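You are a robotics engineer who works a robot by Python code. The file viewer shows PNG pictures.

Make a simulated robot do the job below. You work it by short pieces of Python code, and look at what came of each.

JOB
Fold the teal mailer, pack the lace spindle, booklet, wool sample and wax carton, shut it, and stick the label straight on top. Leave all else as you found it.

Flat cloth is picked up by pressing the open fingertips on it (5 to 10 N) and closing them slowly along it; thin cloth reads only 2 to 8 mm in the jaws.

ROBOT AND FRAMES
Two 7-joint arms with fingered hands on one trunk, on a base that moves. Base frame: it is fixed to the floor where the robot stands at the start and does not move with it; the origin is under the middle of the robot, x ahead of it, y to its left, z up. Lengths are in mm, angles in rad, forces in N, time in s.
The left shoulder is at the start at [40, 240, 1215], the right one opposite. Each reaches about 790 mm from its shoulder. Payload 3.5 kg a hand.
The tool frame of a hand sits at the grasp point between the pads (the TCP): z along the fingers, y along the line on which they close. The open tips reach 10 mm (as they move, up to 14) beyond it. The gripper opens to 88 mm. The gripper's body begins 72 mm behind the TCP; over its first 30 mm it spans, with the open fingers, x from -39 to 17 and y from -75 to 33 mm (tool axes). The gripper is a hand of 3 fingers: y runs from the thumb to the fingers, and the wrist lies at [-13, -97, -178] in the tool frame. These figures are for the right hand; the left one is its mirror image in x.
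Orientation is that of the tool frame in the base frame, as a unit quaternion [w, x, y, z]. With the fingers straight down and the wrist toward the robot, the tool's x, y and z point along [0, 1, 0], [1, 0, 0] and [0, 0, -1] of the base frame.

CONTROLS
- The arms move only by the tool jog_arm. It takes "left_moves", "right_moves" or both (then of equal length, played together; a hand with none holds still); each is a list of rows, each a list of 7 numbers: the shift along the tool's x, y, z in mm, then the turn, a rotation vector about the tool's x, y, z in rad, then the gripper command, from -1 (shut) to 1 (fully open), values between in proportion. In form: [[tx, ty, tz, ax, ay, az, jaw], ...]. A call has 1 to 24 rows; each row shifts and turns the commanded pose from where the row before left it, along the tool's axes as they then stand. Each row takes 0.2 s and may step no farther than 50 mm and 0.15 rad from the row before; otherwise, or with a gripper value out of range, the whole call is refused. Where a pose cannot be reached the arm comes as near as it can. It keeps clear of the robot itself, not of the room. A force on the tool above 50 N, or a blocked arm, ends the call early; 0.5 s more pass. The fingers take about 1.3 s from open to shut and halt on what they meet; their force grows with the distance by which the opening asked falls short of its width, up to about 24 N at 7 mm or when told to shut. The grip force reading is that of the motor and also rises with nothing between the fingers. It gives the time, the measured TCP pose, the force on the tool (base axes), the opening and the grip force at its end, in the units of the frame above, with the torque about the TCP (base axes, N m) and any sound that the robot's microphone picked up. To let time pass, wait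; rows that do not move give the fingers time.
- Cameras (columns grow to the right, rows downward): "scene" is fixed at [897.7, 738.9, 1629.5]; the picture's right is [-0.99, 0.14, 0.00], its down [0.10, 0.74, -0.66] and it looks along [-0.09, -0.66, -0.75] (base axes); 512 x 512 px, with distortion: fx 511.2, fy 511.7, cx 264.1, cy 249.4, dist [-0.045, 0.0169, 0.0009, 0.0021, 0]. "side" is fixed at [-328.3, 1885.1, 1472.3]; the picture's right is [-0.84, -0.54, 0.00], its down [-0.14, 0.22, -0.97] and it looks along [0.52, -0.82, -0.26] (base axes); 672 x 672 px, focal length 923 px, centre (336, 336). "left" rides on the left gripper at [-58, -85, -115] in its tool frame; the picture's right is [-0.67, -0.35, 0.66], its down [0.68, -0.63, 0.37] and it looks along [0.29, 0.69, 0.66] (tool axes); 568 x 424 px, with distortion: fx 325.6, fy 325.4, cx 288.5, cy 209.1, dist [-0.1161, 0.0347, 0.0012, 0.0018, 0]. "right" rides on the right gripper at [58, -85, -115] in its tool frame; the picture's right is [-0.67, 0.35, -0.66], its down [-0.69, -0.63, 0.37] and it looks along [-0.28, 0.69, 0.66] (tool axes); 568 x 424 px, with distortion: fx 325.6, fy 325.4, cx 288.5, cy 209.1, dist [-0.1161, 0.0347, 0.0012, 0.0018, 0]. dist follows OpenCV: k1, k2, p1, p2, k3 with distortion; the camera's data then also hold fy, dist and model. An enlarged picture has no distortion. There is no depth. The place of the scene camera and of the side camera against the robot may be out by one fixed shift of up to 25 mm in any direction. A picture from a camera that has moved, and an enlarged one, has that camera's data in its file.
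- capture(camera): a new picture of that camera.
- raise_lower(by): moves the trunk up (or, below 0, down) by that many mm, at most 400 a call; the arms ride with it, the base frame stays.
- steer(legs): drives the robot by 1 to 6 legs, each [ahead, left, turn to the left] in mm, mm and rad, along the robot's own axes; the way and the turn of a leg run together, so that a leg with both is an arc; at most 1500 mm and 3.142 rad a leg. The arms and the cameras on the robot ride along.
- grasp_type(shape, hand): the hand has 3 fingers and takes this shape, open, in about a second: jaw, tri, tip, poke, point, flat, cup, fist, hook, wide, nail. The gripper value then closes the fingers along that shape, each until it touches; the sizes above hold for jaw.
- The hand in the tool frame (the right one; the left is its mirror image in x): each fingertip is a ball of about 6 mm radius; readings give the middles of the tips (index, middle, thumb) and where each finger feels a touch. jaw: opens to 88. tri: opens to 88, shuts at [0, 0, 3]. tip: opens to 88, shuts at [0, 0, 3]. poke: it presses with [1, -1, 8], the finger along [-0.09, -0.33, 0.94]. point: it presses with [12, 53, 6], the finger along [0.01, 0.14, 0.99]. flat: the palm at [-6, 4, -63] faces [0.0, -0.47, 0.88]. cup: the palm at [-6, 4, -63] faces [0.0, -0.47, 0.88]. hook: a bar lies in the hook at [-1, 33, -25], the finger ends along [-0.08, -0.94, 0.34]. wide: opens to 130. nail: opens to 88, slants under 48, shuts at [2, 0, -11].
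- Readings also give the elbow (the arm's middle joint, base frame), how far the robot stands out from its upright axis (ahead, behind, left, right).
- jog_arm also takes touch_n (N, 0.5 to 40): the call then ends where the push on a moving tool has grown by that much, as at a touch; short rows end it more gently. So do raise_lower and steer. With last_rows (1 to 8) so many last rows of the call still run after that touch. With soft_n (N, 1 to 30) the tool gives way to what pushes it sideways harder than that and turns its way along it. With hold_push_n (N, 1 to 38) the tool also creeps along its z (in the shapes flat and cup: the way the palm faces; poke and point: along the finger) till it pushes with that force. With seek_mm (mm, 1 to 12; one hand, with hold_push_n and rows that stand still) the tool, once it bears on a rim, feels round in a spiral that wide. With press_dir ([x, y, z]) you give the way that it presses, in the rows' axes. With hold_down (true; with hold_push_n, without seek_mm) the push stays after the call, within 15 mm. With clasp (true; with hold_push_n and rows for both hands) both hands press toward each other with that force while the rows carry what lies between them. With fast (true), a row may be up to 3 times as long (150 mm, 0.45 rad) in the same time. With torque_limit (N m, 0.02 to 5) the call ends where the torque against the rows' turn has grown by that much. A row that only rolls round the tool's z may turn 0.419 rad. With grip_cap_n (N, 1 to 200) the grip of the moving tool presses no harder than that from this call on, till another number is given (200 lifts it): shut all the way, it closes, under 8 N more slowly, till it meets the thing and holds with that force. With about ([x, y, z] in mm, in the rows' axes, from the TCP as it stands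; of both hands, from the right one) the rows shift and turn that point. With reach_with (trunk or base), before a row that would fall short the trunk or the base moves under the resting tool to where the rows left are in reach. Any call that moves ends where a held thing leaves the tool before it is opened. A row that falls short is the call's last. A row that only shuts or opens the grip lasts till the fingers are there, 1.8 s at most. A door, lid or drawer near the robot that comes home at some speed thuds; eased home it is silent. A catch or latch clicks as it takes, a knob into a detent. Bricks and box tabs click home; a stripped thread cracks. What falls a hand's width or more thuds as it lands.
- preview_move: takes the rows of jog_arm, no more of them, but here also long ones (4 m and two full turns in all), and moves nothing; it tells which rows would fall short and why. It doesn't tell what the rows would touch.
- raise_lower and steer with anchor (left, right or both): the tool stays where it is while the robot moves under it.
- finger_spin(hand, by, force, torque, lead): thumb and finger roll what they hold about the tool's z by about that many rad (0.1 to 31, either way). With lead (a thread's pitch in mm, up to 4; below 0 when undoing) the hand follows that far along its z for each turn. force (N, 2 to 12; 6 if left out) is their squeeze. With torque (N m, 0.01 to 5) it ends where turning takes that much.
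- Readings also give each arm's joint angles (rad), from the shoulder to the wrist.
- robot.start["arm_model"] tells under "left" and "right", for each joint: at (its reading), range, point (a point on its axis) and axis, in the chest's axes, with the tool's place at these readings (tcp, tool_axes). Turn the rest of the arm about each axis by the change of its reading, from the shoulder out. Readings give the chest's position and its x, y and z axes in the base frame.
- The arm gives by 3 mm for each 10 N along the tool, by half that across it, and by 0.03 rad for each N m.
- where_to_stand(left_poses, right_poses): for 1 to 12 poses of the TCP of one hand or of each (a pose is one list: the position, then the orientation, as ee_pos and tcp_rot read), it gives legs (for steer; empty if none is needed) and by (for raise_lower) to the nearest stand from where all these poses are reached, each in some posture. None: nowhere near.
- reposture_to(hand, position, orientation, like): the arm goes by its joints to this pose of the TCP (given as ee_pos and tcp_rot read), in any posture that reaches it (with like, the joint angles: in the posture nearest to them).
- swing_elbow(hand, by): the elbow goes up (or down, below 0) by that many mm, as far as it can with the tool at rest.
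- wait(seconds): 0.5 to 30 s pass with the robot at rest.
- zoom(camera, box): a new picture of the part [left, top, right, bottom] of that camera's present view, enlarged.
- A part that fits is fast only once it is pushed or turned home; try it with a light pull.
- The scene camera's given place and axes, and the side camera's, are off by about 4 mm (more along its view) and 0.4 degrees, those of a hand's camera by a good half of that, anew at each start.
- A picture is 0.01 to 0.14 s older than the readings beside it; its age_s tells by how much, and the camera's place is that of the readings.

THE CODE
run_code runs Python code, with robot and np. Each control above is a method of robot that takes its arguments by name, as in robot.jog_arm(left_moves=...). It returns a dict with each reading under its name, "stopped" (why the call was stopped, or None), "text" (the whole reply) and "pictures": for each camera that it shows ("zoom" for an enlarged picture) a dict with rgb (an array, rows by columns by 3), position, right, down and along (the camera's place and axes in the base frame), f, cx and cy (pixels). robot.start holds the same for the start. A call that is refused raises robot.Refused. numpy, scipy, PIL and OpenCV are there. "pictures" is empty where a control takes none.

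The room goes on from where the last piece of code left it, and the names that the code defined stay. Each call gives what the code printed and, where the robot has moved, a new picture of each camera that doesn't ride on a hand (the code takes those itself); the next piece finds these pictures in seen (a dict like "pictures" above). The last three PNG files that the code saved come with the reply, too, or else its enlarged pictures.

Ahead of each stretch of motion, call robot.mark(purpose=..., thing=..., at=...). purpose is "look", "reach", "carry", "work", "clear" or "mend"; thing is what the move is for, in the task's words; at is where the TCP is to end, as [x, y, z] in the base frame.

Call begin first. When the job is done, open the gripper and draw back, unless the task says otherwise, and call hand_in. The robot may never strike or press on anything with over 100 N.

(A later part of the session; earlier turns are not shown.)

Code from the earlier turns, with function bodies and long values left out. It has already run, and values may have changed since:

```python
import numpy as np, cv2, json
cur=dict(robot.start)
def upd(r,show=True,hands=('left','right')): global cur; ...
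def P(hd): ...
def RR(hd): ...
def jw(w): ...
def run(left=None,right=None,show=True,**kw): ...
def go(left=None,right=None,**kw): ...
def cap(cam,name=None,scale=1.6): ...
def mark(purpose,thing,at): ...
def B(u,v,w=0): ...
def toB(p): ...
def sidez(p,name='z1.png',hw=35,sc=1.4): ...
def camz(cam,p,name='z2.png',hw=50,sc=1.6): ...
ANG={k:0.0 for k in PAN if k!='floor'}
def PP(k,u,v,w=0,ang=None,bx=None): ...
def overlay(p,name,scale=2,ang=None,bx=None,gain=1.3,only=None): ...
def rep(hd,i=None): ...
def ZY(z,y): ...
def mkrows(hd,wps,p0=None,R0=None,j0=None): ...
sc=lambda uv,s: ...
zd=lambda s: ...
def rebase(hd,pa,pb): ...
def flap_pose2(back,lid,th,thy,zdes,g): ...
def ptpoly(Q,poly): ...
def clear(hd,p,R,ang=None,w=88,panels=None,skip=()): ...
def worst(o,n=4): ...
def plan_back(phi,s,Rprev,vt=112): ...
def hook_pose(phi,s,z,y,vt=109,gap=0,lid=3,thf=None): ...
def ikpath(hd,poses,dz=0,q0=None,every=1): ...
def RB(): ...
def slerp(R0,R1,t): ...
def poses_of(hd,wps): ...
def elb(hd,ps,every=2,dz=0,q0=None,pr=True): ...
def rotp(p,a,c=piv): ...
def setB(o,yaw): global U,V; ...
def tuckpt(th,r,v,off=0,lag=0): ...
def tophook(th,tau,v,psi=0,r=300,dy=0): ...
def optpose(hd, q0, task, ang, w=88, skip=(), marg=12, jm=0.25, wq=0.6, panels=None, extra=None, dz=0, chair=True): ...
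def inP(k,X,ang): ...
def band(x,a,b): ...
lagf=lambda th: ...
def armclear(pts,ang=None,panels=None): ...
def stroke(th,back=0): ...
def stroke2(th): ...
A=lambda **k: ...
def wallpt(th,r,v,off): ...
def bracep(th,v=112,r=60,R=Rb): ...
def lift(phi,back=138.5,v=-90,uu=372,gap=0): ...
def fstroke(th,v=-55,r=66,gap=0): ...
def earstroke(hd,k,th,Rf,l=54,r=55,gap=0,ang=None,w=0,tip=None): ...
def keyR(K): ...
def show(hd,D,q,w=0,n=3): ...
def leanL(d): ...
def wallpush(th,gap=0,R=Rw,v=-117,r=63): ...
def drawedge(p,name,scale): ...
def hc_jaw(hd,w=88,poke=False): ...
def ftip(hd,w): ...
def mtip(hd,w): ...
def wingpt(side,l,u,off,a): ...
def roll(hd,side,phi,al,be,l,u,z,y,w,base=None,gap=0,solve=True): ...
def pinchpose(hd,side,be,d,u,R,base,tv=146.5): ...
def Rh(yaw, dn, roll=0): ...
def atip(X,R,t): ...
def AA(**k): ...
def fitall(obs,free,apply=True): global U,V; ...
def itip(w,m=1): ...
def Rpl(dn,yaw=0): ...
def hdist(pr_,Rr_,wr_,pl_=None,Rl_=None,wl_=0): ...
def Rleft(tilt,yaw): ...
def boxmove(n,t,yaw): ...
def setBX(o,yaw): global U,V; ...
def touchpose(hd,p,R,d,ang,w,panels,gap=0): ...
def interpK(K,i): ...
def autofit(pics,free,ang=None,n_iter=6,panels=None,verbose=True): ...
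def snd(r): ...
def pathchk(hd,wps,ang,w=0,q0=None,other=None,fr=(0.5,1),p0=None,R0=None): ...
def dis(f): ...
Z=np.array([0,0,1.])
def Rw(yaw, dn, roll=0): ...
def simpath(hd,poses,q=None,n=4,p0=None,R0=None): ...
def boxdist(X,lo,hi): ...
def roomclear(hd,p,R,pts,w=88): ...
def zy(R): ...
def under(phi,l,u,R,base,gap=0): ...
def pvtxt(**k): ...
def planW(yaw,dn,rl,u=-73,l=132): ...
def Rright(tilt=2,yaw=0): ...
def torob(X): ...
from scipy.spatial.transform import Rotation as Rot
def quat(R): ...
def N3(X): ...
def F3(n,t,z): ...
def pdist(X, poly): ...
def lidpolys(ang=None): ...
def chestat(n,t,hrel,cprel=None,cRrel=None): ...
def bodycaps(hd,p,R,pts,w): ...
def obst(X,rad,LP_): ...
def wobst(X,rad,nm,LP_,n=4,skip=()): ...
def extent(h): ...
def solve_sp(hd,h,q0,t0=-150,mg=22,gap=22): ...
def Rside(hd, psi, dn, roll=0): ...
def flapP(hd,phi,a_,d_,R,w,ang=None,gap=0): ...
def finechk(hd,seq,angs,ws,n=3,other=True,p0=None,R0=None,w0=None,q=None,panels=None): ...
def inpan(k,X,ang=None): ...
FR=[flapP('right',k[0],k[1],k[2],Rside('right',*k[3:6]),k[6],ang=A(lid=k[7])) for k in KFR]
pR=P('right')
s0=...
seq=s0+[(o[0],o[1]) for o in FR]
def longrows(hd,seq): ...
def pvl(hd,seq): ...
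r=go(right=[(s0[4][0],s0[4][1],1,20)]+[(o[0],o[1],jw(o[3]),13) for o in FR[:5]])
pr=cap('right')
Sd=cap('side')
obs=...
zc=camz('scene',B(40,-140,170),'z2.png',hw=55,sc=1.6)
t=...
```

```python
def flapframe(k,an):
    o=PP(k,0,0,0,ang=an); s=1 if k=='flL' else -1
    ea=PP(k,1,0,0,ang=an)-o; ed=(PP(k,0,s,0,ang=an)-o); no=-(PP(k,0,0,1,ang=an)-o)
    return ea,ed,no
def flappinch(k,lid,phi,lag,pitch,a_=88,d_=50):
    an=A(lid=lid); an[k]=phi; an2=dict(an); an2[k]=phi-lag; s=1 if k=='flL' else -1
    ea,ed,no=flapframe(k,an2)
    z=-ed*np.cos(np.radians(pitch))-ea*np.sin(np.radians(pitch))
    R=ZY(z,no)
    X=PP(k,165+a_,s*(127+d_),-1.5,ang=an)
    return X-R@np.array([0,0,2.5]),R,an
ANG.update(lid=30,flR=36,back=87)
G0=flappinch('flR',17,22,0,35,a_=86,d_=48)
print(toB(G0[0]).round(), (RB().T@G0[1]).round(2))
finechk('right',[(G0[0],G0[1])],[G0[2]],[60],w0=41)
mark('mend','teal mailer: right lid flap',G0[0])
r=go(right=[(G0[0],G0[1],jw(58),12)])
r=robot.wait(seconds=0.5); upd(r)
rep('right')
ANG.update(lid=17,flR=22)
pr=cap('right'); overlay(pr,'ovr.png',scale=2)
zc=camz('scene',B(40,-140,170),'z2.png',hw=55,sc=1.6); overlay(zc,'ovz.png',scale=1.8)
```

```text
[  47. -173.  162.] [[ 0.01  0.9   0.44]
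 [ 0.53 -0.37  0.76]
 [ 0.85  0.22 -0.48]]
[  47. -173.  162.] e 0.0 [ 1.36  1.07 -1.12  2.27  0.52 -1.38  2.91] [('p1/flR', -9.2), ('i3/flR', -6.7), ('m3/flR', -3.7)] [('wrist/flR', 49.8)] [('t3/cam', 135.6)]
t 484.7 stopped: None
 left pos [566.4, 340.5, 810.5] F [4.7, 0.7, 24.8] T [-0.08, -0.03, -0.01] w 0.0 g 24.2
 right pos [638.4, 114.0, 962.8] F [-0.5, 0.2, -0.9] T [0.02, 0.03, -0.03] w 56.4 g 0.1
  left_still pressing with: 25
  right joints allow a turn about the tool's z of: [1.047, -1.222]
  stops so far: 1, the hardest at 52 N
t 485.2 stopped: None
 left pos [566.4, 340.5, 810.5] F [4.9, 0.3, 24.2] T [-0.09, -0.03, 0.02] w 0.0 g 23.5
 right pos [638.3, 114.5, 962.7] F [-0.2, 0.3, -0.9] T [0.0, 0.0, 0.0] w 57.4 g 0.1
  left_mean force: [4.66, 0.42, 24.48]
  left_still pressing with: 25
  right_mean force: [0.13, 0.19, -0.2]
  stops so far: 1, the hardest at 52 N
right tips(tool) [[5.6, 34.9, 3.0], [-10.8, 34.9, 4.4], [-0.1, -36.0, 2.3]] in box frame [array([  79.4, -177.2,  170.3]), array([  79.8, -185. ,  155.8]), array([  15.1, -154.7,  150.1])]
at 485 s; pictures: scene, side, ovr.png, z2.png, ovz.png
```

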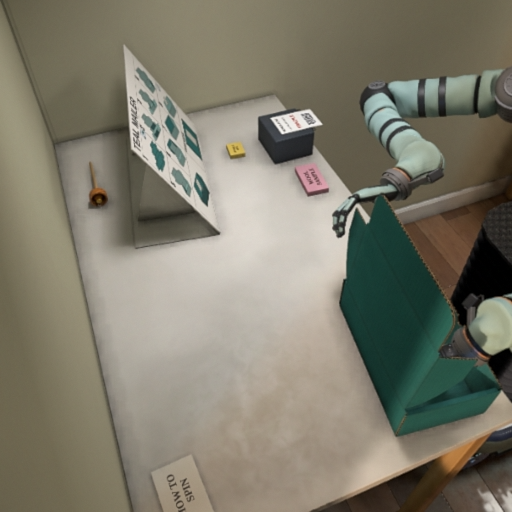

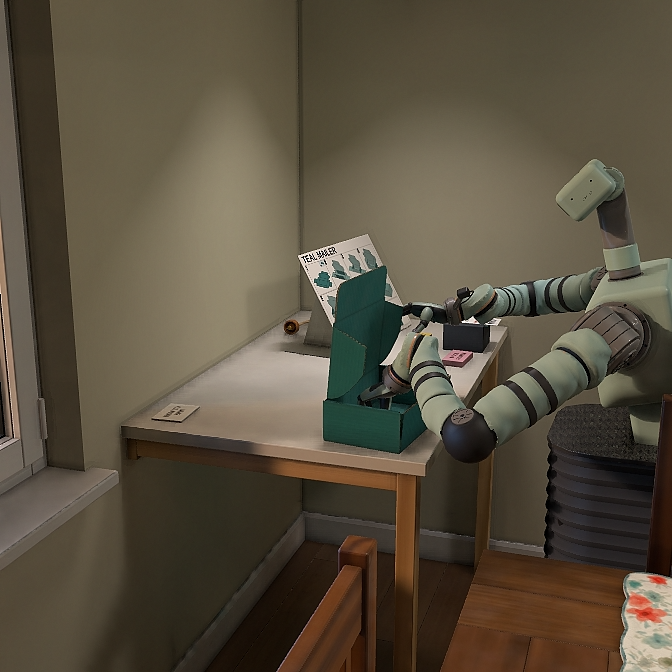

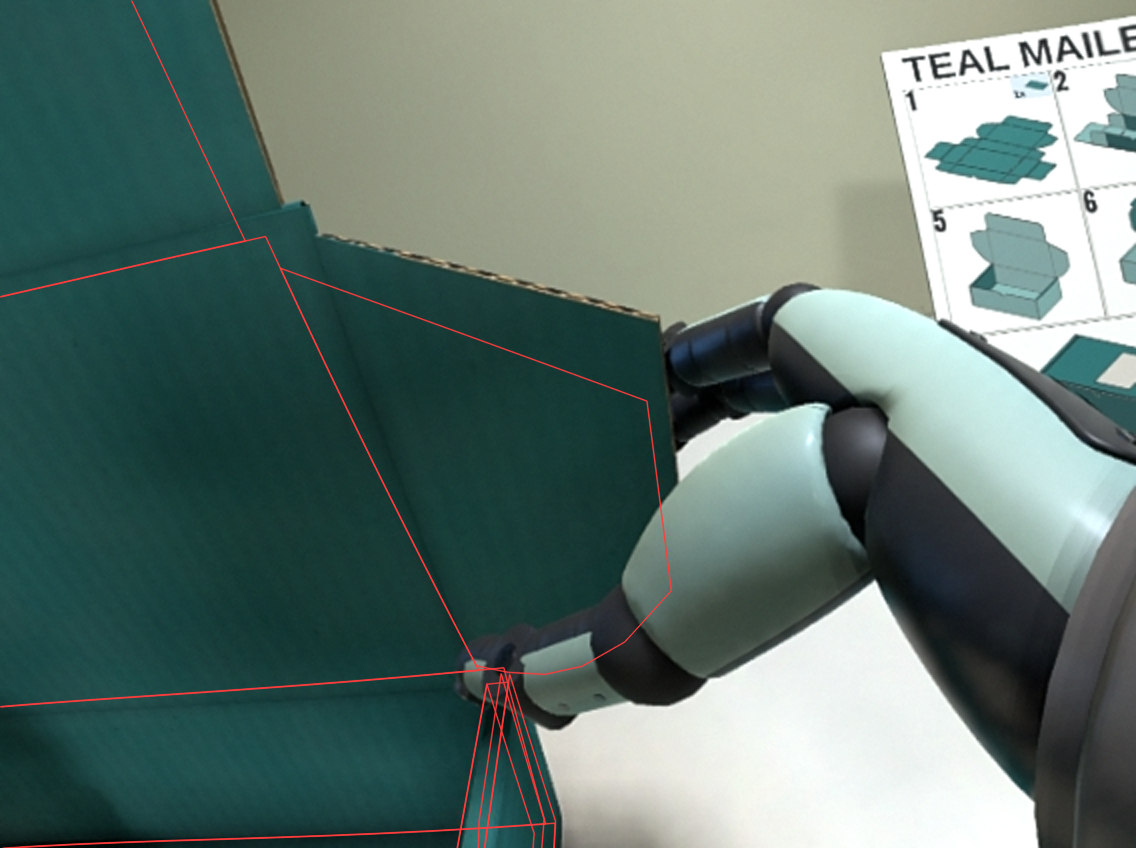

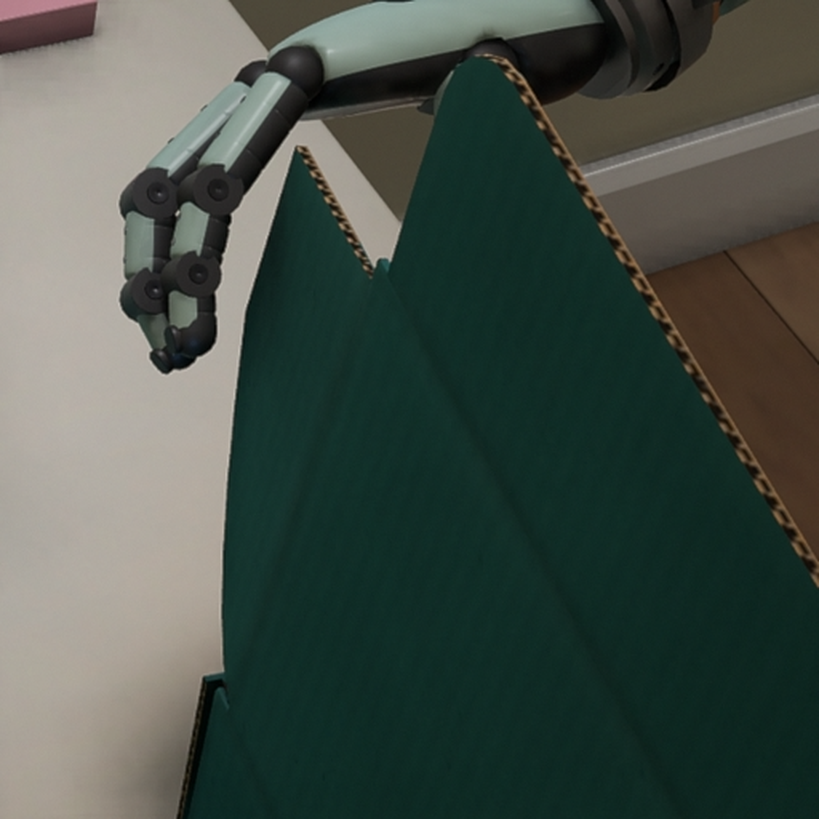

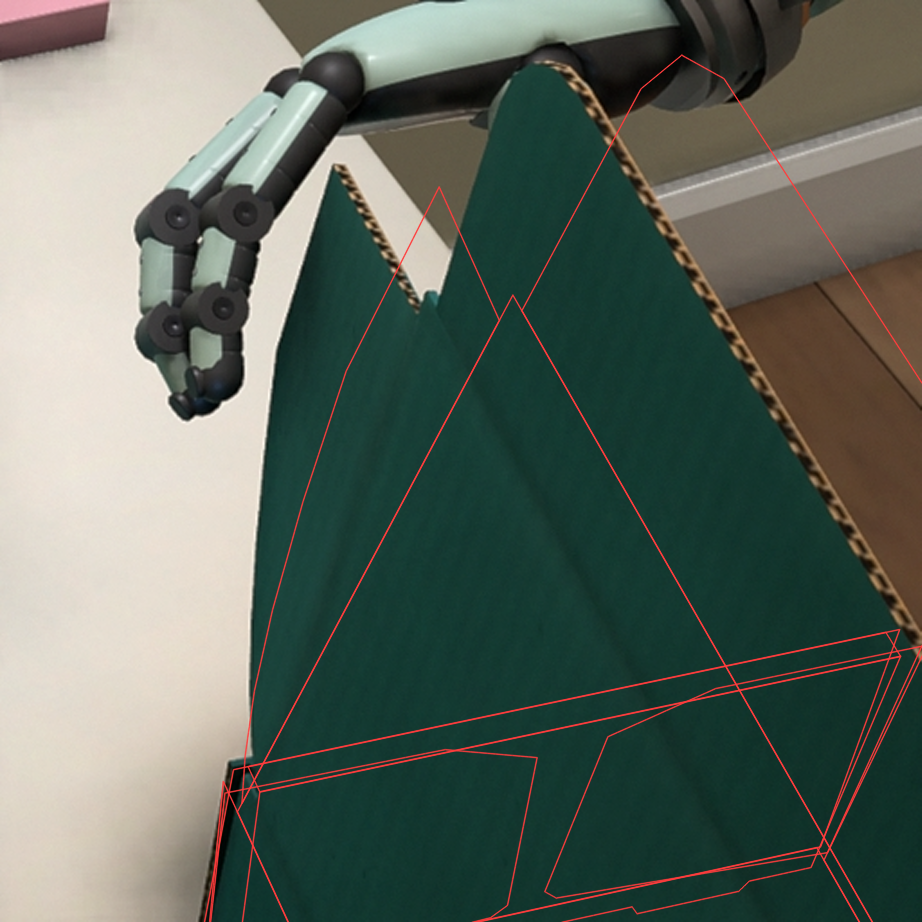

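```python
obs=[(pr,sc((304,203),2),'lid',(325,-127,-1.5)),(pr,sc((318,235),2),'flR',(318,-127,-1.5)),(pr,sc((660,319),2),'flR',(292,-201,-1.5)),(zc,sc((299,148),1.6),'flR',(292,-201,-1.5)),(zc,sc((246,312),1.6),'flR',(236,-201,-3)),(zc,sc((383,260),1.6),'lid',(325,-127,-1.5)),(zc,sc((205,678),1.6),'sR',(82.5,-222,-1.5))]
fitall(obs,['lid','flR','back'],True)
print(cur['right_joint angles'])
G=[flappinch('flR',ANG['lid'],ANG['flR'],0,38,a_=84,d_=52)]
for lid,phi,lag,pt in [(9,35,12,40),(6,55,22,42),(3,78,33,44)]:
    G.append(flappinch('flR',lid,phi,lag,pt,a_=84,d_=52))
for g in G: print(toB(g[0]).round(),(RB().T@g[1])[:,2].round(2),(RB().T@g[1])[:,1].round(2),[(k,round(v,1)) for k,v in clear('right',g[0],g[1],g[2],w=3,panels=['flR','lid']).items() if v<8])
finechk('right',[(g[0],g[1]) for g in G],[g[2] for g in G],[3]*4,w0=50)
pvl('right',[(g[0],g[1]) for g in G])
```

```text
{'lid': np.float64(-12.6), 'flR': np.float64(-8.4), 'back': np.float64(3.7)}
fit [570.9 277.  803.4] 7.18 nt [622.5 123.1] {'front': 85.2, 'back': 90.7, 'lid': 4.4, 'efL': 90.0, 'ebL': 90.0, 'flL': 88.9, 'sL': 90.0, 'tL': 90.0, 'iL': 90.0, 'efR': 90.0, 'ebR': 90.0, 'flR': 13.6, 'sR': 90.0, 'tR': 90.0, 'iR': 90.0} res [1.2 1.9 2.3 0.2 0.2 1.1 1.7]
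[1.183, 0.974, -0.923, 2.262, 0.532, -1.415, 2.742]
[  60. -179.  166.] [ 0.24  0.77 -0.6 ] [ 0.97 -0.23  0.09] [(('i3', 'flR'), np.float64(-0.0)), (('m3', 'flR'), np.float64(0.0)), (('t2', 'flR'), np.float64(6.6)), (('t3', 'flR'), np.float64(1.0))]
[  36. -171.  161.] [ 0.4   0.71 -0.58] [ 0.91 -0.39  0.16] [(('i3', 'flR'), np.float64(-0.9)), (('m3', 'flR'), np.float64(1.0)), (('t2', 'flR'), np.float64(3.6)), (('t3', 'flR'), np.float64(0.8))]
[  27. -158.  162.] [ 0.48  0.62 -0.62] [ 0.83 -0.54  0.1 ] [(('i3', 'flR'), np.float64(-2.0)), (('m3', 'flR'), np.float64(1.6)), (('t1', 'flR'), np.float64(8.0)), (('t2', 'flR'), np.float64(0.8)), (('t3', 'flR'), np.float64(0.5))]
[  23. -139.  164.] [ 0.55  0.51 -0.66] [ 0.71 -0.71  0.05] [(('i3', 'flR'), np.float64(-3.3)), (('m3', 'flR'), np.float64(2.0)), (('t1', 'flR'), np.float64(5.7)), (('t2', 'flR'), np.float64(-3.0)), (('t3', 'flR'), np.float64(-0.5))]
[  60. -179.  166.] e 0.0 [ 1.31  1.11 -0.93  2.15  0.87 -1.15  2.48] [('i3/flR', -0.0), ('m3/flR', 0.0), ('t3/flR', 1.0)] [('wrist/flR', 67.8)] [('t3/cam', 175.7)]
[  36. -171.  161.] e 0.0 [ 1.28  0.99 -0.95  2.28  0.78 -1.58  2.79] [('i3/flR', -0.9), ('m3/flR', 0.4), ('t3/flR', 0.8)] [('wrist/flR', 64.7)] [('t2/cam', 176.5)]
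[  27. -158.  162.] e 0.0 [ 1.25  0.75 -0.84  2.26  0.96 -2.08  2.98] [('i3/flR', -2.0), ('t3/flR', 0.5), ('t2/flR', 0.8)] [('wrist/flR', 62.7)] [('cam/cam', 157.6)]
[  23. -139.  164.] e 0.0 [ 1.08  0.23 -0.58  2.14  0.92 -2.66  2.98] [('i3/flR', -3.3), ('t2/flR', -3.0), ('t3/flR', -0.5)] [('wrist/flR', 61.0)] [('t1/cam', 134.3)]
every row is in reach
at 485 s; pictures: scene, side
```

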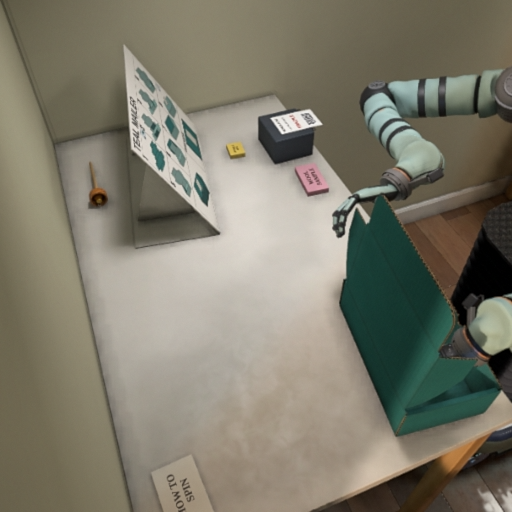

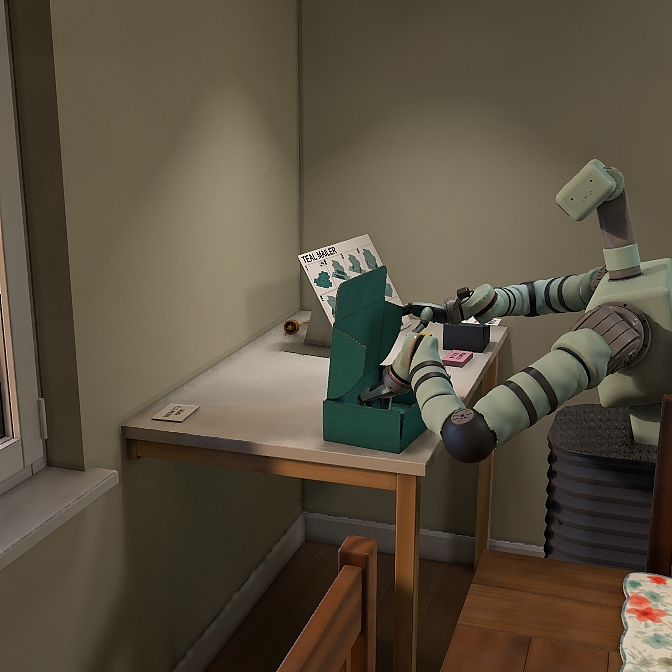

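```python
G=[flappinch('flR',ANG['lid'],ANG['flR'],0,36,a_=82,d_=53)]
for lid,phi,lag,pt in [(3,35,16,36),(1,55,31,36),(-1,74,45,36)]:
    G.append(flappinch('flR',lid,phi,lag,pt,a_=82,d_=53))
for g in G: print(toB(g[0]).round(),(RB().T@g[1])[:,2].round(2),[(k,round(float(v),1)) for k,v in clear('right',g[0],g[1],g[2],w=3,panels=['flR','lid']).items() if v<5])
finechk('right',[(g[0],g[1]) for g in G],[g[2] for g in G],[3]*4,w0=50)
t=pvl('right',[(g[0],g[1]) for g in G])
mark('reach','teal mailer: right lid flap',G[0][0])
r=go(right=[(G[0][0],G[0][1],jw(20),-3),(G[0][0],G[0][1],-1,-1)],grip_cap_n=8)
rep('right')
mark('work','teal mailer: right lid flap',G[3][0])
r=go(right=[(g[0],g[1],-1,9) for g in G[1:]],touch_n=8)
rep('right'); print(cur['right_joint angles'])
ANG.update(lid=-1,flR=74)
pr=cap('right'); overlay(pr,'ovr.png',scale=2)
zc=camz('scene',B(50,-140,170),'z2.png',hw=55,sc=1.6); overlay(zc,'ovz.png',scale=1.8)
```

```text
[  60. -180.  164.] [ 0.24  0.79 -0.57] [(('i3', 'flR'), -0.0), (('m3', 'flR'), 0.0), (('t3', 'flR'), 1.0)]
[  44. -172.  163.] [ 0.3   0.76 -0.57] [(('i3', 'flR'), -1.2), (('m3', 'flR'), 1.1), (('t2', 'flR'), 2.2), (('t3', 'flR'), 0.7)]
[  34. -159.  164.] [ 0.35  0.74 -0.58] [(('i3', 'flR'), -2.8), (('m3', 'flR'), 1.4), (('t2', 'flR'), -2.7), (('t3', 'flR'), -0.7)]
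[  29. -143.  166.] [ 0.39  0.71 -0.59] [(('i3', 'flR'), -4.6), (('m3', 'flR'), 1.3), (('t2', 'flR'), -7.6), (('t3', 'flR'), -5.6)]
[  60. -180.  164.] e 0.0 [ 1.28  1.12 -0.93  2.16  0.82 -1.11  2.49] [('i3/flR', -0.0), ('m3/flR', 0.0), ('t3/flR', 1.0)] [('wrist/flR', 69.1)] [('t3/cam', 175.9)]
[  44. -172.  163.] e 0.0 [ 1.29  1.06 -0.93  2.23  0.84 -1.35  2.69] [('i3/flR', -1.2), ('m3/flR', 0.5), ('t3/flR', 0.7)] [('wrist/flR', 66.7)] [('t3/cam', 183.6)]
[  34. -159.  164.] e 0.0 [ 1.33  0.97 -0.95  2.25  0.91 -1.59  2.86] [('i3/flR', -2.8), ('t2/flR', -2.7), ('t3/flR', -0.7)] [('wrist/flR', 65.6)] [('t2/cam', 166.7)]
[  29. -143.  166.] e 0.0 [ 1.33  0.83 -0.9   2.23  1.   -1.85  2.98] [('t2/flR', -7.6), ('t3/flR', -5.6), ('i3/flR', -4.6)] [('wrist/flR', 65.8)] [('t2/cam', 150.4)]
every row is in reach
t 488.3 stopped: None
 left pos [566.4, 340.5, 810.5] F [4.6, -0.4, 24.6] T [-0.09, 0.0, 0.01] w 0.0 g 23.7
 right pos [651.7, 107.0, 966.9] F [1.3, 0.9, 0.0] T [-0.03, 0.0, 0.04] w 1.1 g 8.1
  left_still pressing with: 25
  right_touch: [[4.8, -0.4, 3.1], [-8.8, 0.4, 2.4], [0.2, -3.3, 2.3]]
  right joints allow a turn about the tool's z of: [0.698, -6.109]
  stops so far: 1, the hardest at 52 N
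right tips(tool) [[5.2, 4.6, 2.5], [-9.3, 3.3, 2.9], [-0.3, -7.5, 1.9]] in box frame [array([  64.3, -174.9,  166.7]), array([  62.2, -182.6,  154.5]), array([  52.1, -175.7,  161.5])]
t 490.5 stopped: stopped in row 5 (right hand): the force on the tool changed by as much as was asked; the commanded pose now lies on the row's line, as far along as the tool got
 left pos [566.4, 340.5, 810.4] F [1.5, 2.5, 24.7] T [-0.06, 0.01, -0.01] w 0.0 g 23.9
 right pos [626.8, 120.0, 966.4] F [0.9, -4.2, -0.1] T [-0.07, -0.07, -0.14] w 0.4 g 8.4
  left_still pressing with: 25
  right_touch: [[5.9, 1.4, 4.5], [-7.2, -0.4, 6.7], [-0.6, -3.7, 1.3]]
  right joints allow a turn about the tool's z of: [0.349, -5.934]
  stops so far: 1, the hardest at 52 N
  stopped in row 5 (right hand): the force on the tool changed by as much as was asked; the commanded pose now lies on the row's line, as far along as the tool got
right tips(tool) [[5.5, 5.0, 3.8], [-9.0, 3.5, 3.5], [1.3, -7.5, 1.5]] in box frame [array([  42.9, -159.1,  165.4]), array([  38.3, -166.4,  153.7]), array([  29.8, -157.8,  163. ])]
[1.255, 0.915, -0.84, 2.253, 0.927, -1.658, 2.798]
at 490 s; pictures: scene, side, ovr.png, z2.png, ovz.png
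```

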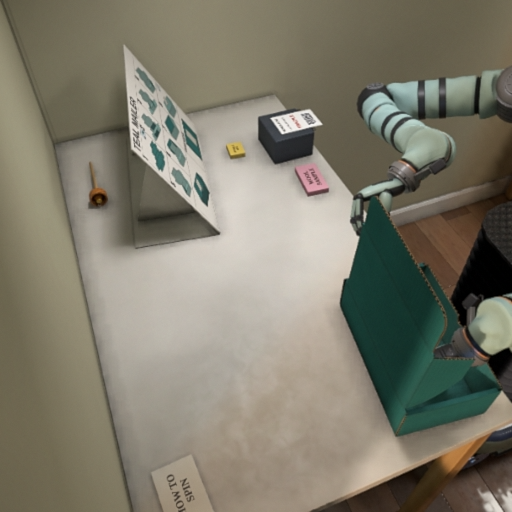

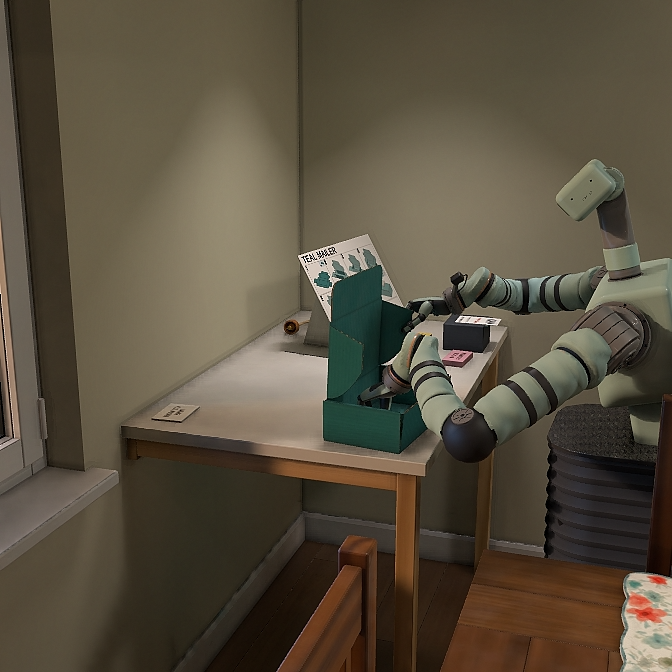

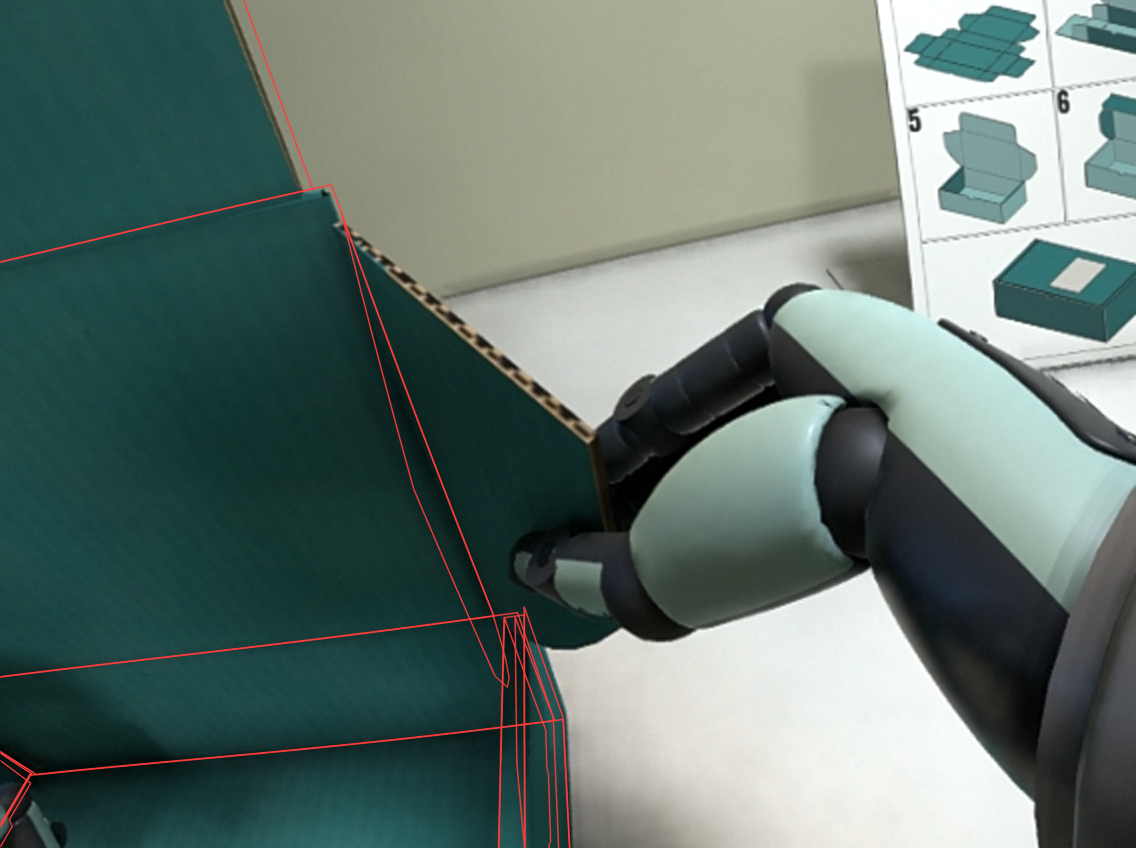

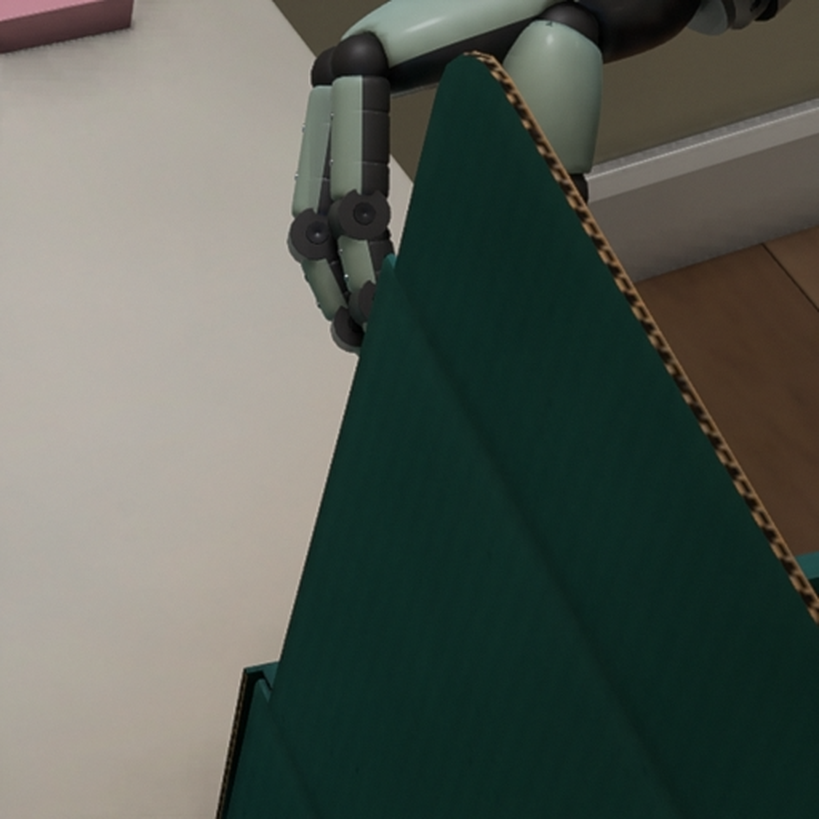

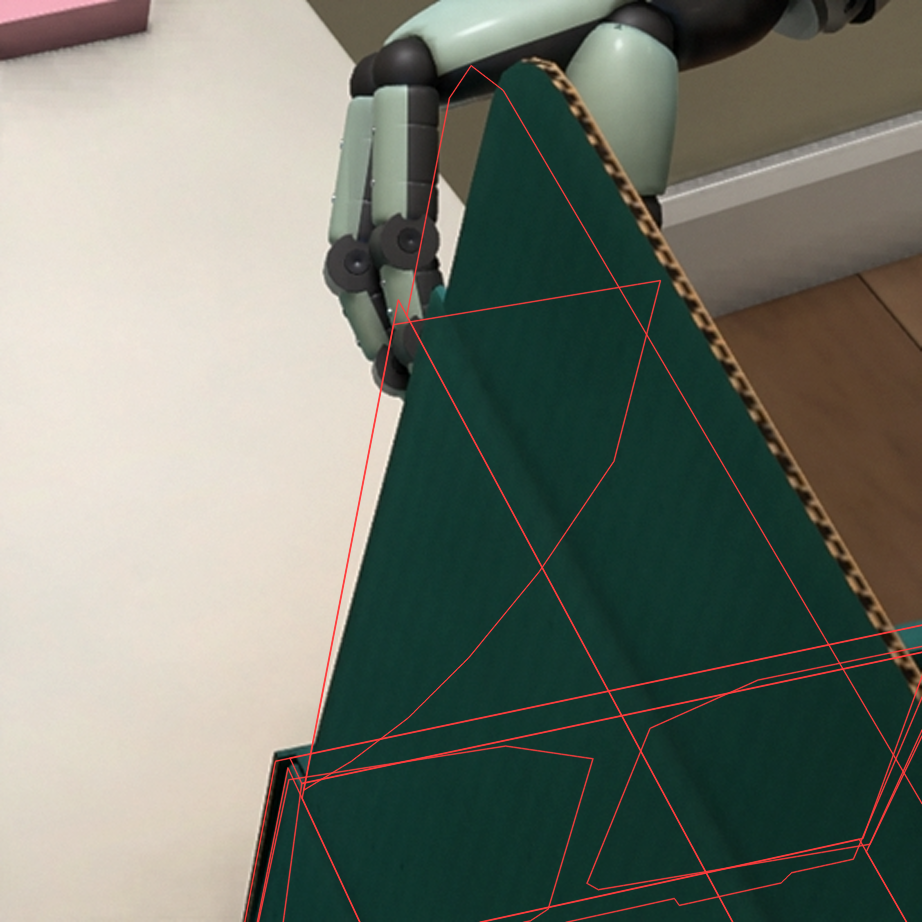

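```python
obs=[(pr,sc((326,192),2),'lid',(325,-127,-1.5)),(pr,sc((337,225),2),'flR',(318,-127,-1.5)),(pr,sc((594,437),2),'flR',(292,-201,-1.5)),(zc,sc((389,258),1.6),'lid',(325,-127,-1.5))]
ANG.update(lid=2,flR=52)
fitall(obs,['lid','flR'],True)
R0_=RR('right'); R1_=Rside('right',76,38,22)
KK=[(ANG['flR']+6,82,54,0.1,16,2),(74,80,53,0.3,32,1),(94,75,52,0.6,42,-1),(120,64,50,1.0,42,-7)]
FR2=[flapP('right',k[0],k[1],k[2],slerp(R0_,R1_,k[3]),k[4],ang=A(lid=k[5])) for k in KK]
finechk('right',[(o[0],o[1]) for o in FR2],[o[2] for o in FR2],[o[3] for o in FR2],w0=3,n=1)
t=pvl('right',[(o[0],o[1]) for o in FR2])
r=go(right=[(o[0],o[1],jw(o[3]),7) for o in FR2[:3]],grip_cap_n=200)
rep('right'); print(cur['right_joint angles'])
ANG.update(lid=-1,flR=94)
pr=cap('right'); overlay(pr,'ovr.png',scale=2)
Sd=cap('side'); overlay(Sd,'ov.png',scale=2)
```

```text
{'lid': np.float64(-0.1), 'flR': np.float64(-4.6)}
fit [570.9 277.  803.4] 7.18 nt [622.5 123.1] {'front': 85.2, 'back': 90.7, 'lid': 1.9, 'efL': 90.0, 'ebL': 90.0, 'flL': 88.9, 'sL': 90.0, 'tL': 90.0, 'iL': 90.0, 'efR': 90.0, 'ebR': 90.0, 'flR': 47.4, 'sR': 90.0, 'tR': 90.0, 'iR': 90.0} res [1.3 0.8 0.6 0.7]
[  26. -163.  165.] e 0.0 [ 1.24  0.94 -0.84  2.28  0.9  -1.61  2.76] [('i3/flR', 0.1), ('m3/flR', 4.6), ('t2/flR', 6.3)] [('wrist/flR', 73.5)] [('t3/cam', 159.6)]
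[   9. -147.  161.] e 0.0 [ 1.24  0.92 -0.88  2.31  0.83 -1.58  2.7 ] [('i3/flR', 0.0), ('m3/flR', 7.5), ('t3/flR', 13.4)] [('wrist/flR', 84.3)] [('t3/cam', 131.7)]
[   1. -131.  155.] e 0.0 [ 1.23  0.92 -0.92  2.3   0.73 -1.42  2.56] [('i3/flR', 0.0), ('m3/flR', 8.4), ('i2/flR', 11.7)] [('wrist/flR', 98.7)] [('t3/cam', 112.7)]
[  13. -112.  146.] e 0.0 [ 1.26  0.93 -0.98  2.2   0.61 -1.13  2.33] [('i3/flR', 0.1), ('m3/flR', 5.1), ('i2/flR', 7.5)] [('wrist/sR', 95.5)] [('t3/cam', 105.6)]
every row is in reach
t 492.7 stopped: None
 left pos [565.9, 340.3, 810.4] F [0.1, 2.5, 25.8] T [-0.05, 0.02, -0.05] w 0.0 g 23.5
 right pos [587.7, 147.9, 960.8] F [-1.2, -3.0, 0.5] T [0.02, -0.04, -0.09] w 43.7 g 0.1
  left_still pressing with: 25
  right_touch: [[8.2, 33.4, 9.5], None, None]
  right joints allow a turn about the tool's z of: [0.524, -5.76]
  stops so far: 1, the hardest at 52 N
right tips(tool) [[6.0, 31.8, 3.4], [-9.4, 26.8, 3.2], [-0.7, -27.9, 1.9]] in box frame [array([  31.8, -129.2,  166.3]), array([  27.7, -138.1,  153.4]), array([ -25.9, -124.5,  150.3])]
[1.234, 0.923, -0.916, 2.314, 0.73, -1.424, 2.557]
at 493 s; pictures: scene, side, ovr.png, ov.png
```

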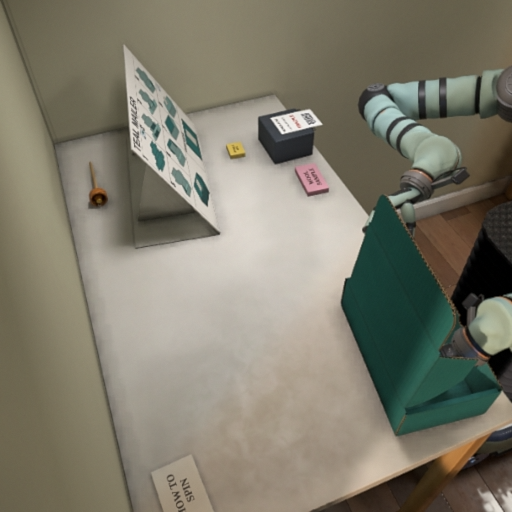

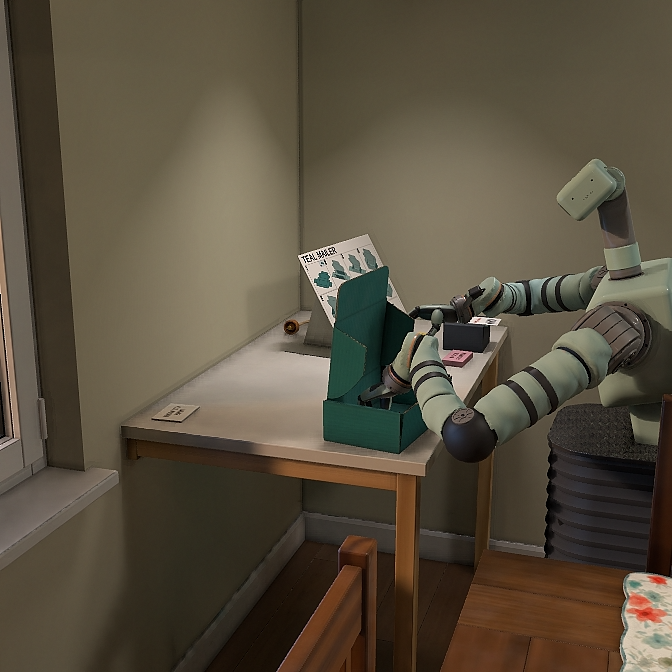

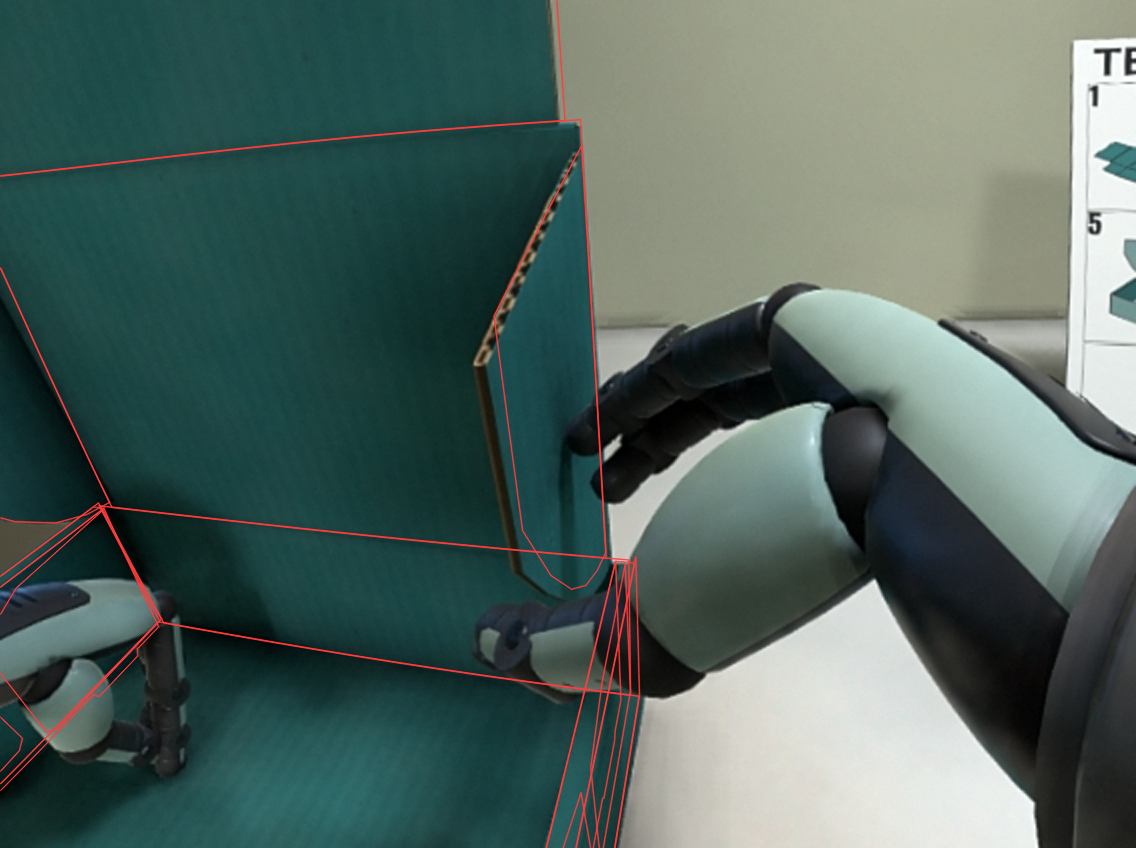

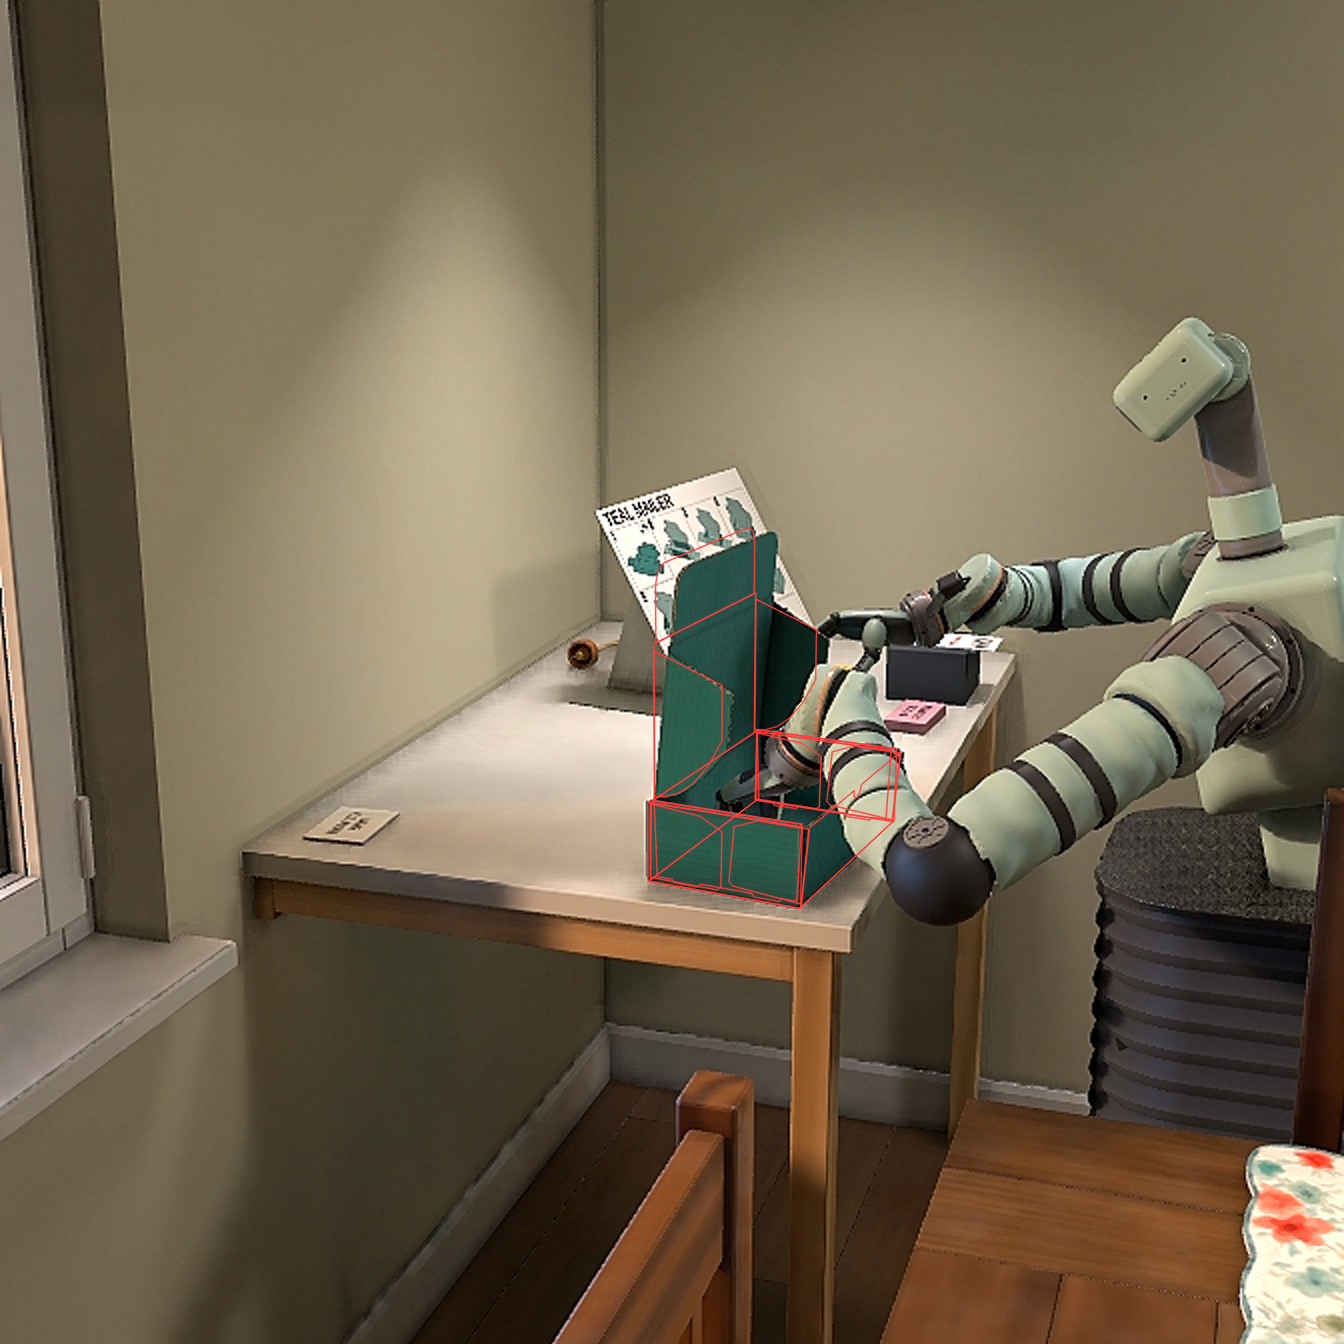

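```python
ANG['back']=89
FR3=[flapP('right',k[0],k[1],k[2],Rside('right',*k[3:6]),42,ang=A(lid=k[6])) for k in [(118,66,52,74,38,20,-3),(140,60,50,68,38,24,-11)]]
r=go(right=[(o[0],o[1],jw(42),9) for o in FR3],touch_n=6)
rep('right'); print(cur['right_joint angles'])
ANG.update(lid=-11,flR=140)
pr=cap('right'); overlay(pr,'ovr.png',scale=2,gain=2.0)
zc=camz('scene',B(90,-110,170),'z2.png',hw=50,sc=1.6); overlay(zc,'ovz.png',scale=1.8)
```

```text
t 495.9 stopped: None
 left pos [565.9, 340.4, 810.4] F [1.7, 0.8, 24.5] T [-0.06, 0.0, 0.03] w 0.0 g 23.9
 right pos [613.4, 191.8, 947.1] F [-0.8, -0.7, 0.5] T [0.07, -0.01, -0.07] w 42.5 g 0.0
  left_still pressing with: 25
  right_touch: [[9.2, 29.0, 9.8], [-9.0, 42.3, -2.1], None]
  right joints allow a turn about the tool's z of: [1.047, -5.76]
  stops so far: 1, the hardest at 52 N
right tips(tool) [[5.7, 28.3, 3.1], [-9.4, 26.8, 3.2], [-0.7, -27.9, 1.9]] in box frame [array([ 58.1, -86.6, 155. ]), array([ 59.3, -96.6, 143.6]), array([  5.9, -86.1, 133. ])]
[1.279, 0.789, -0.997, 2.133, 0.567, -1.333, 2.417]
at 496 s; pictures: scene, side, ovr.png, z2.png, ovz.png
```

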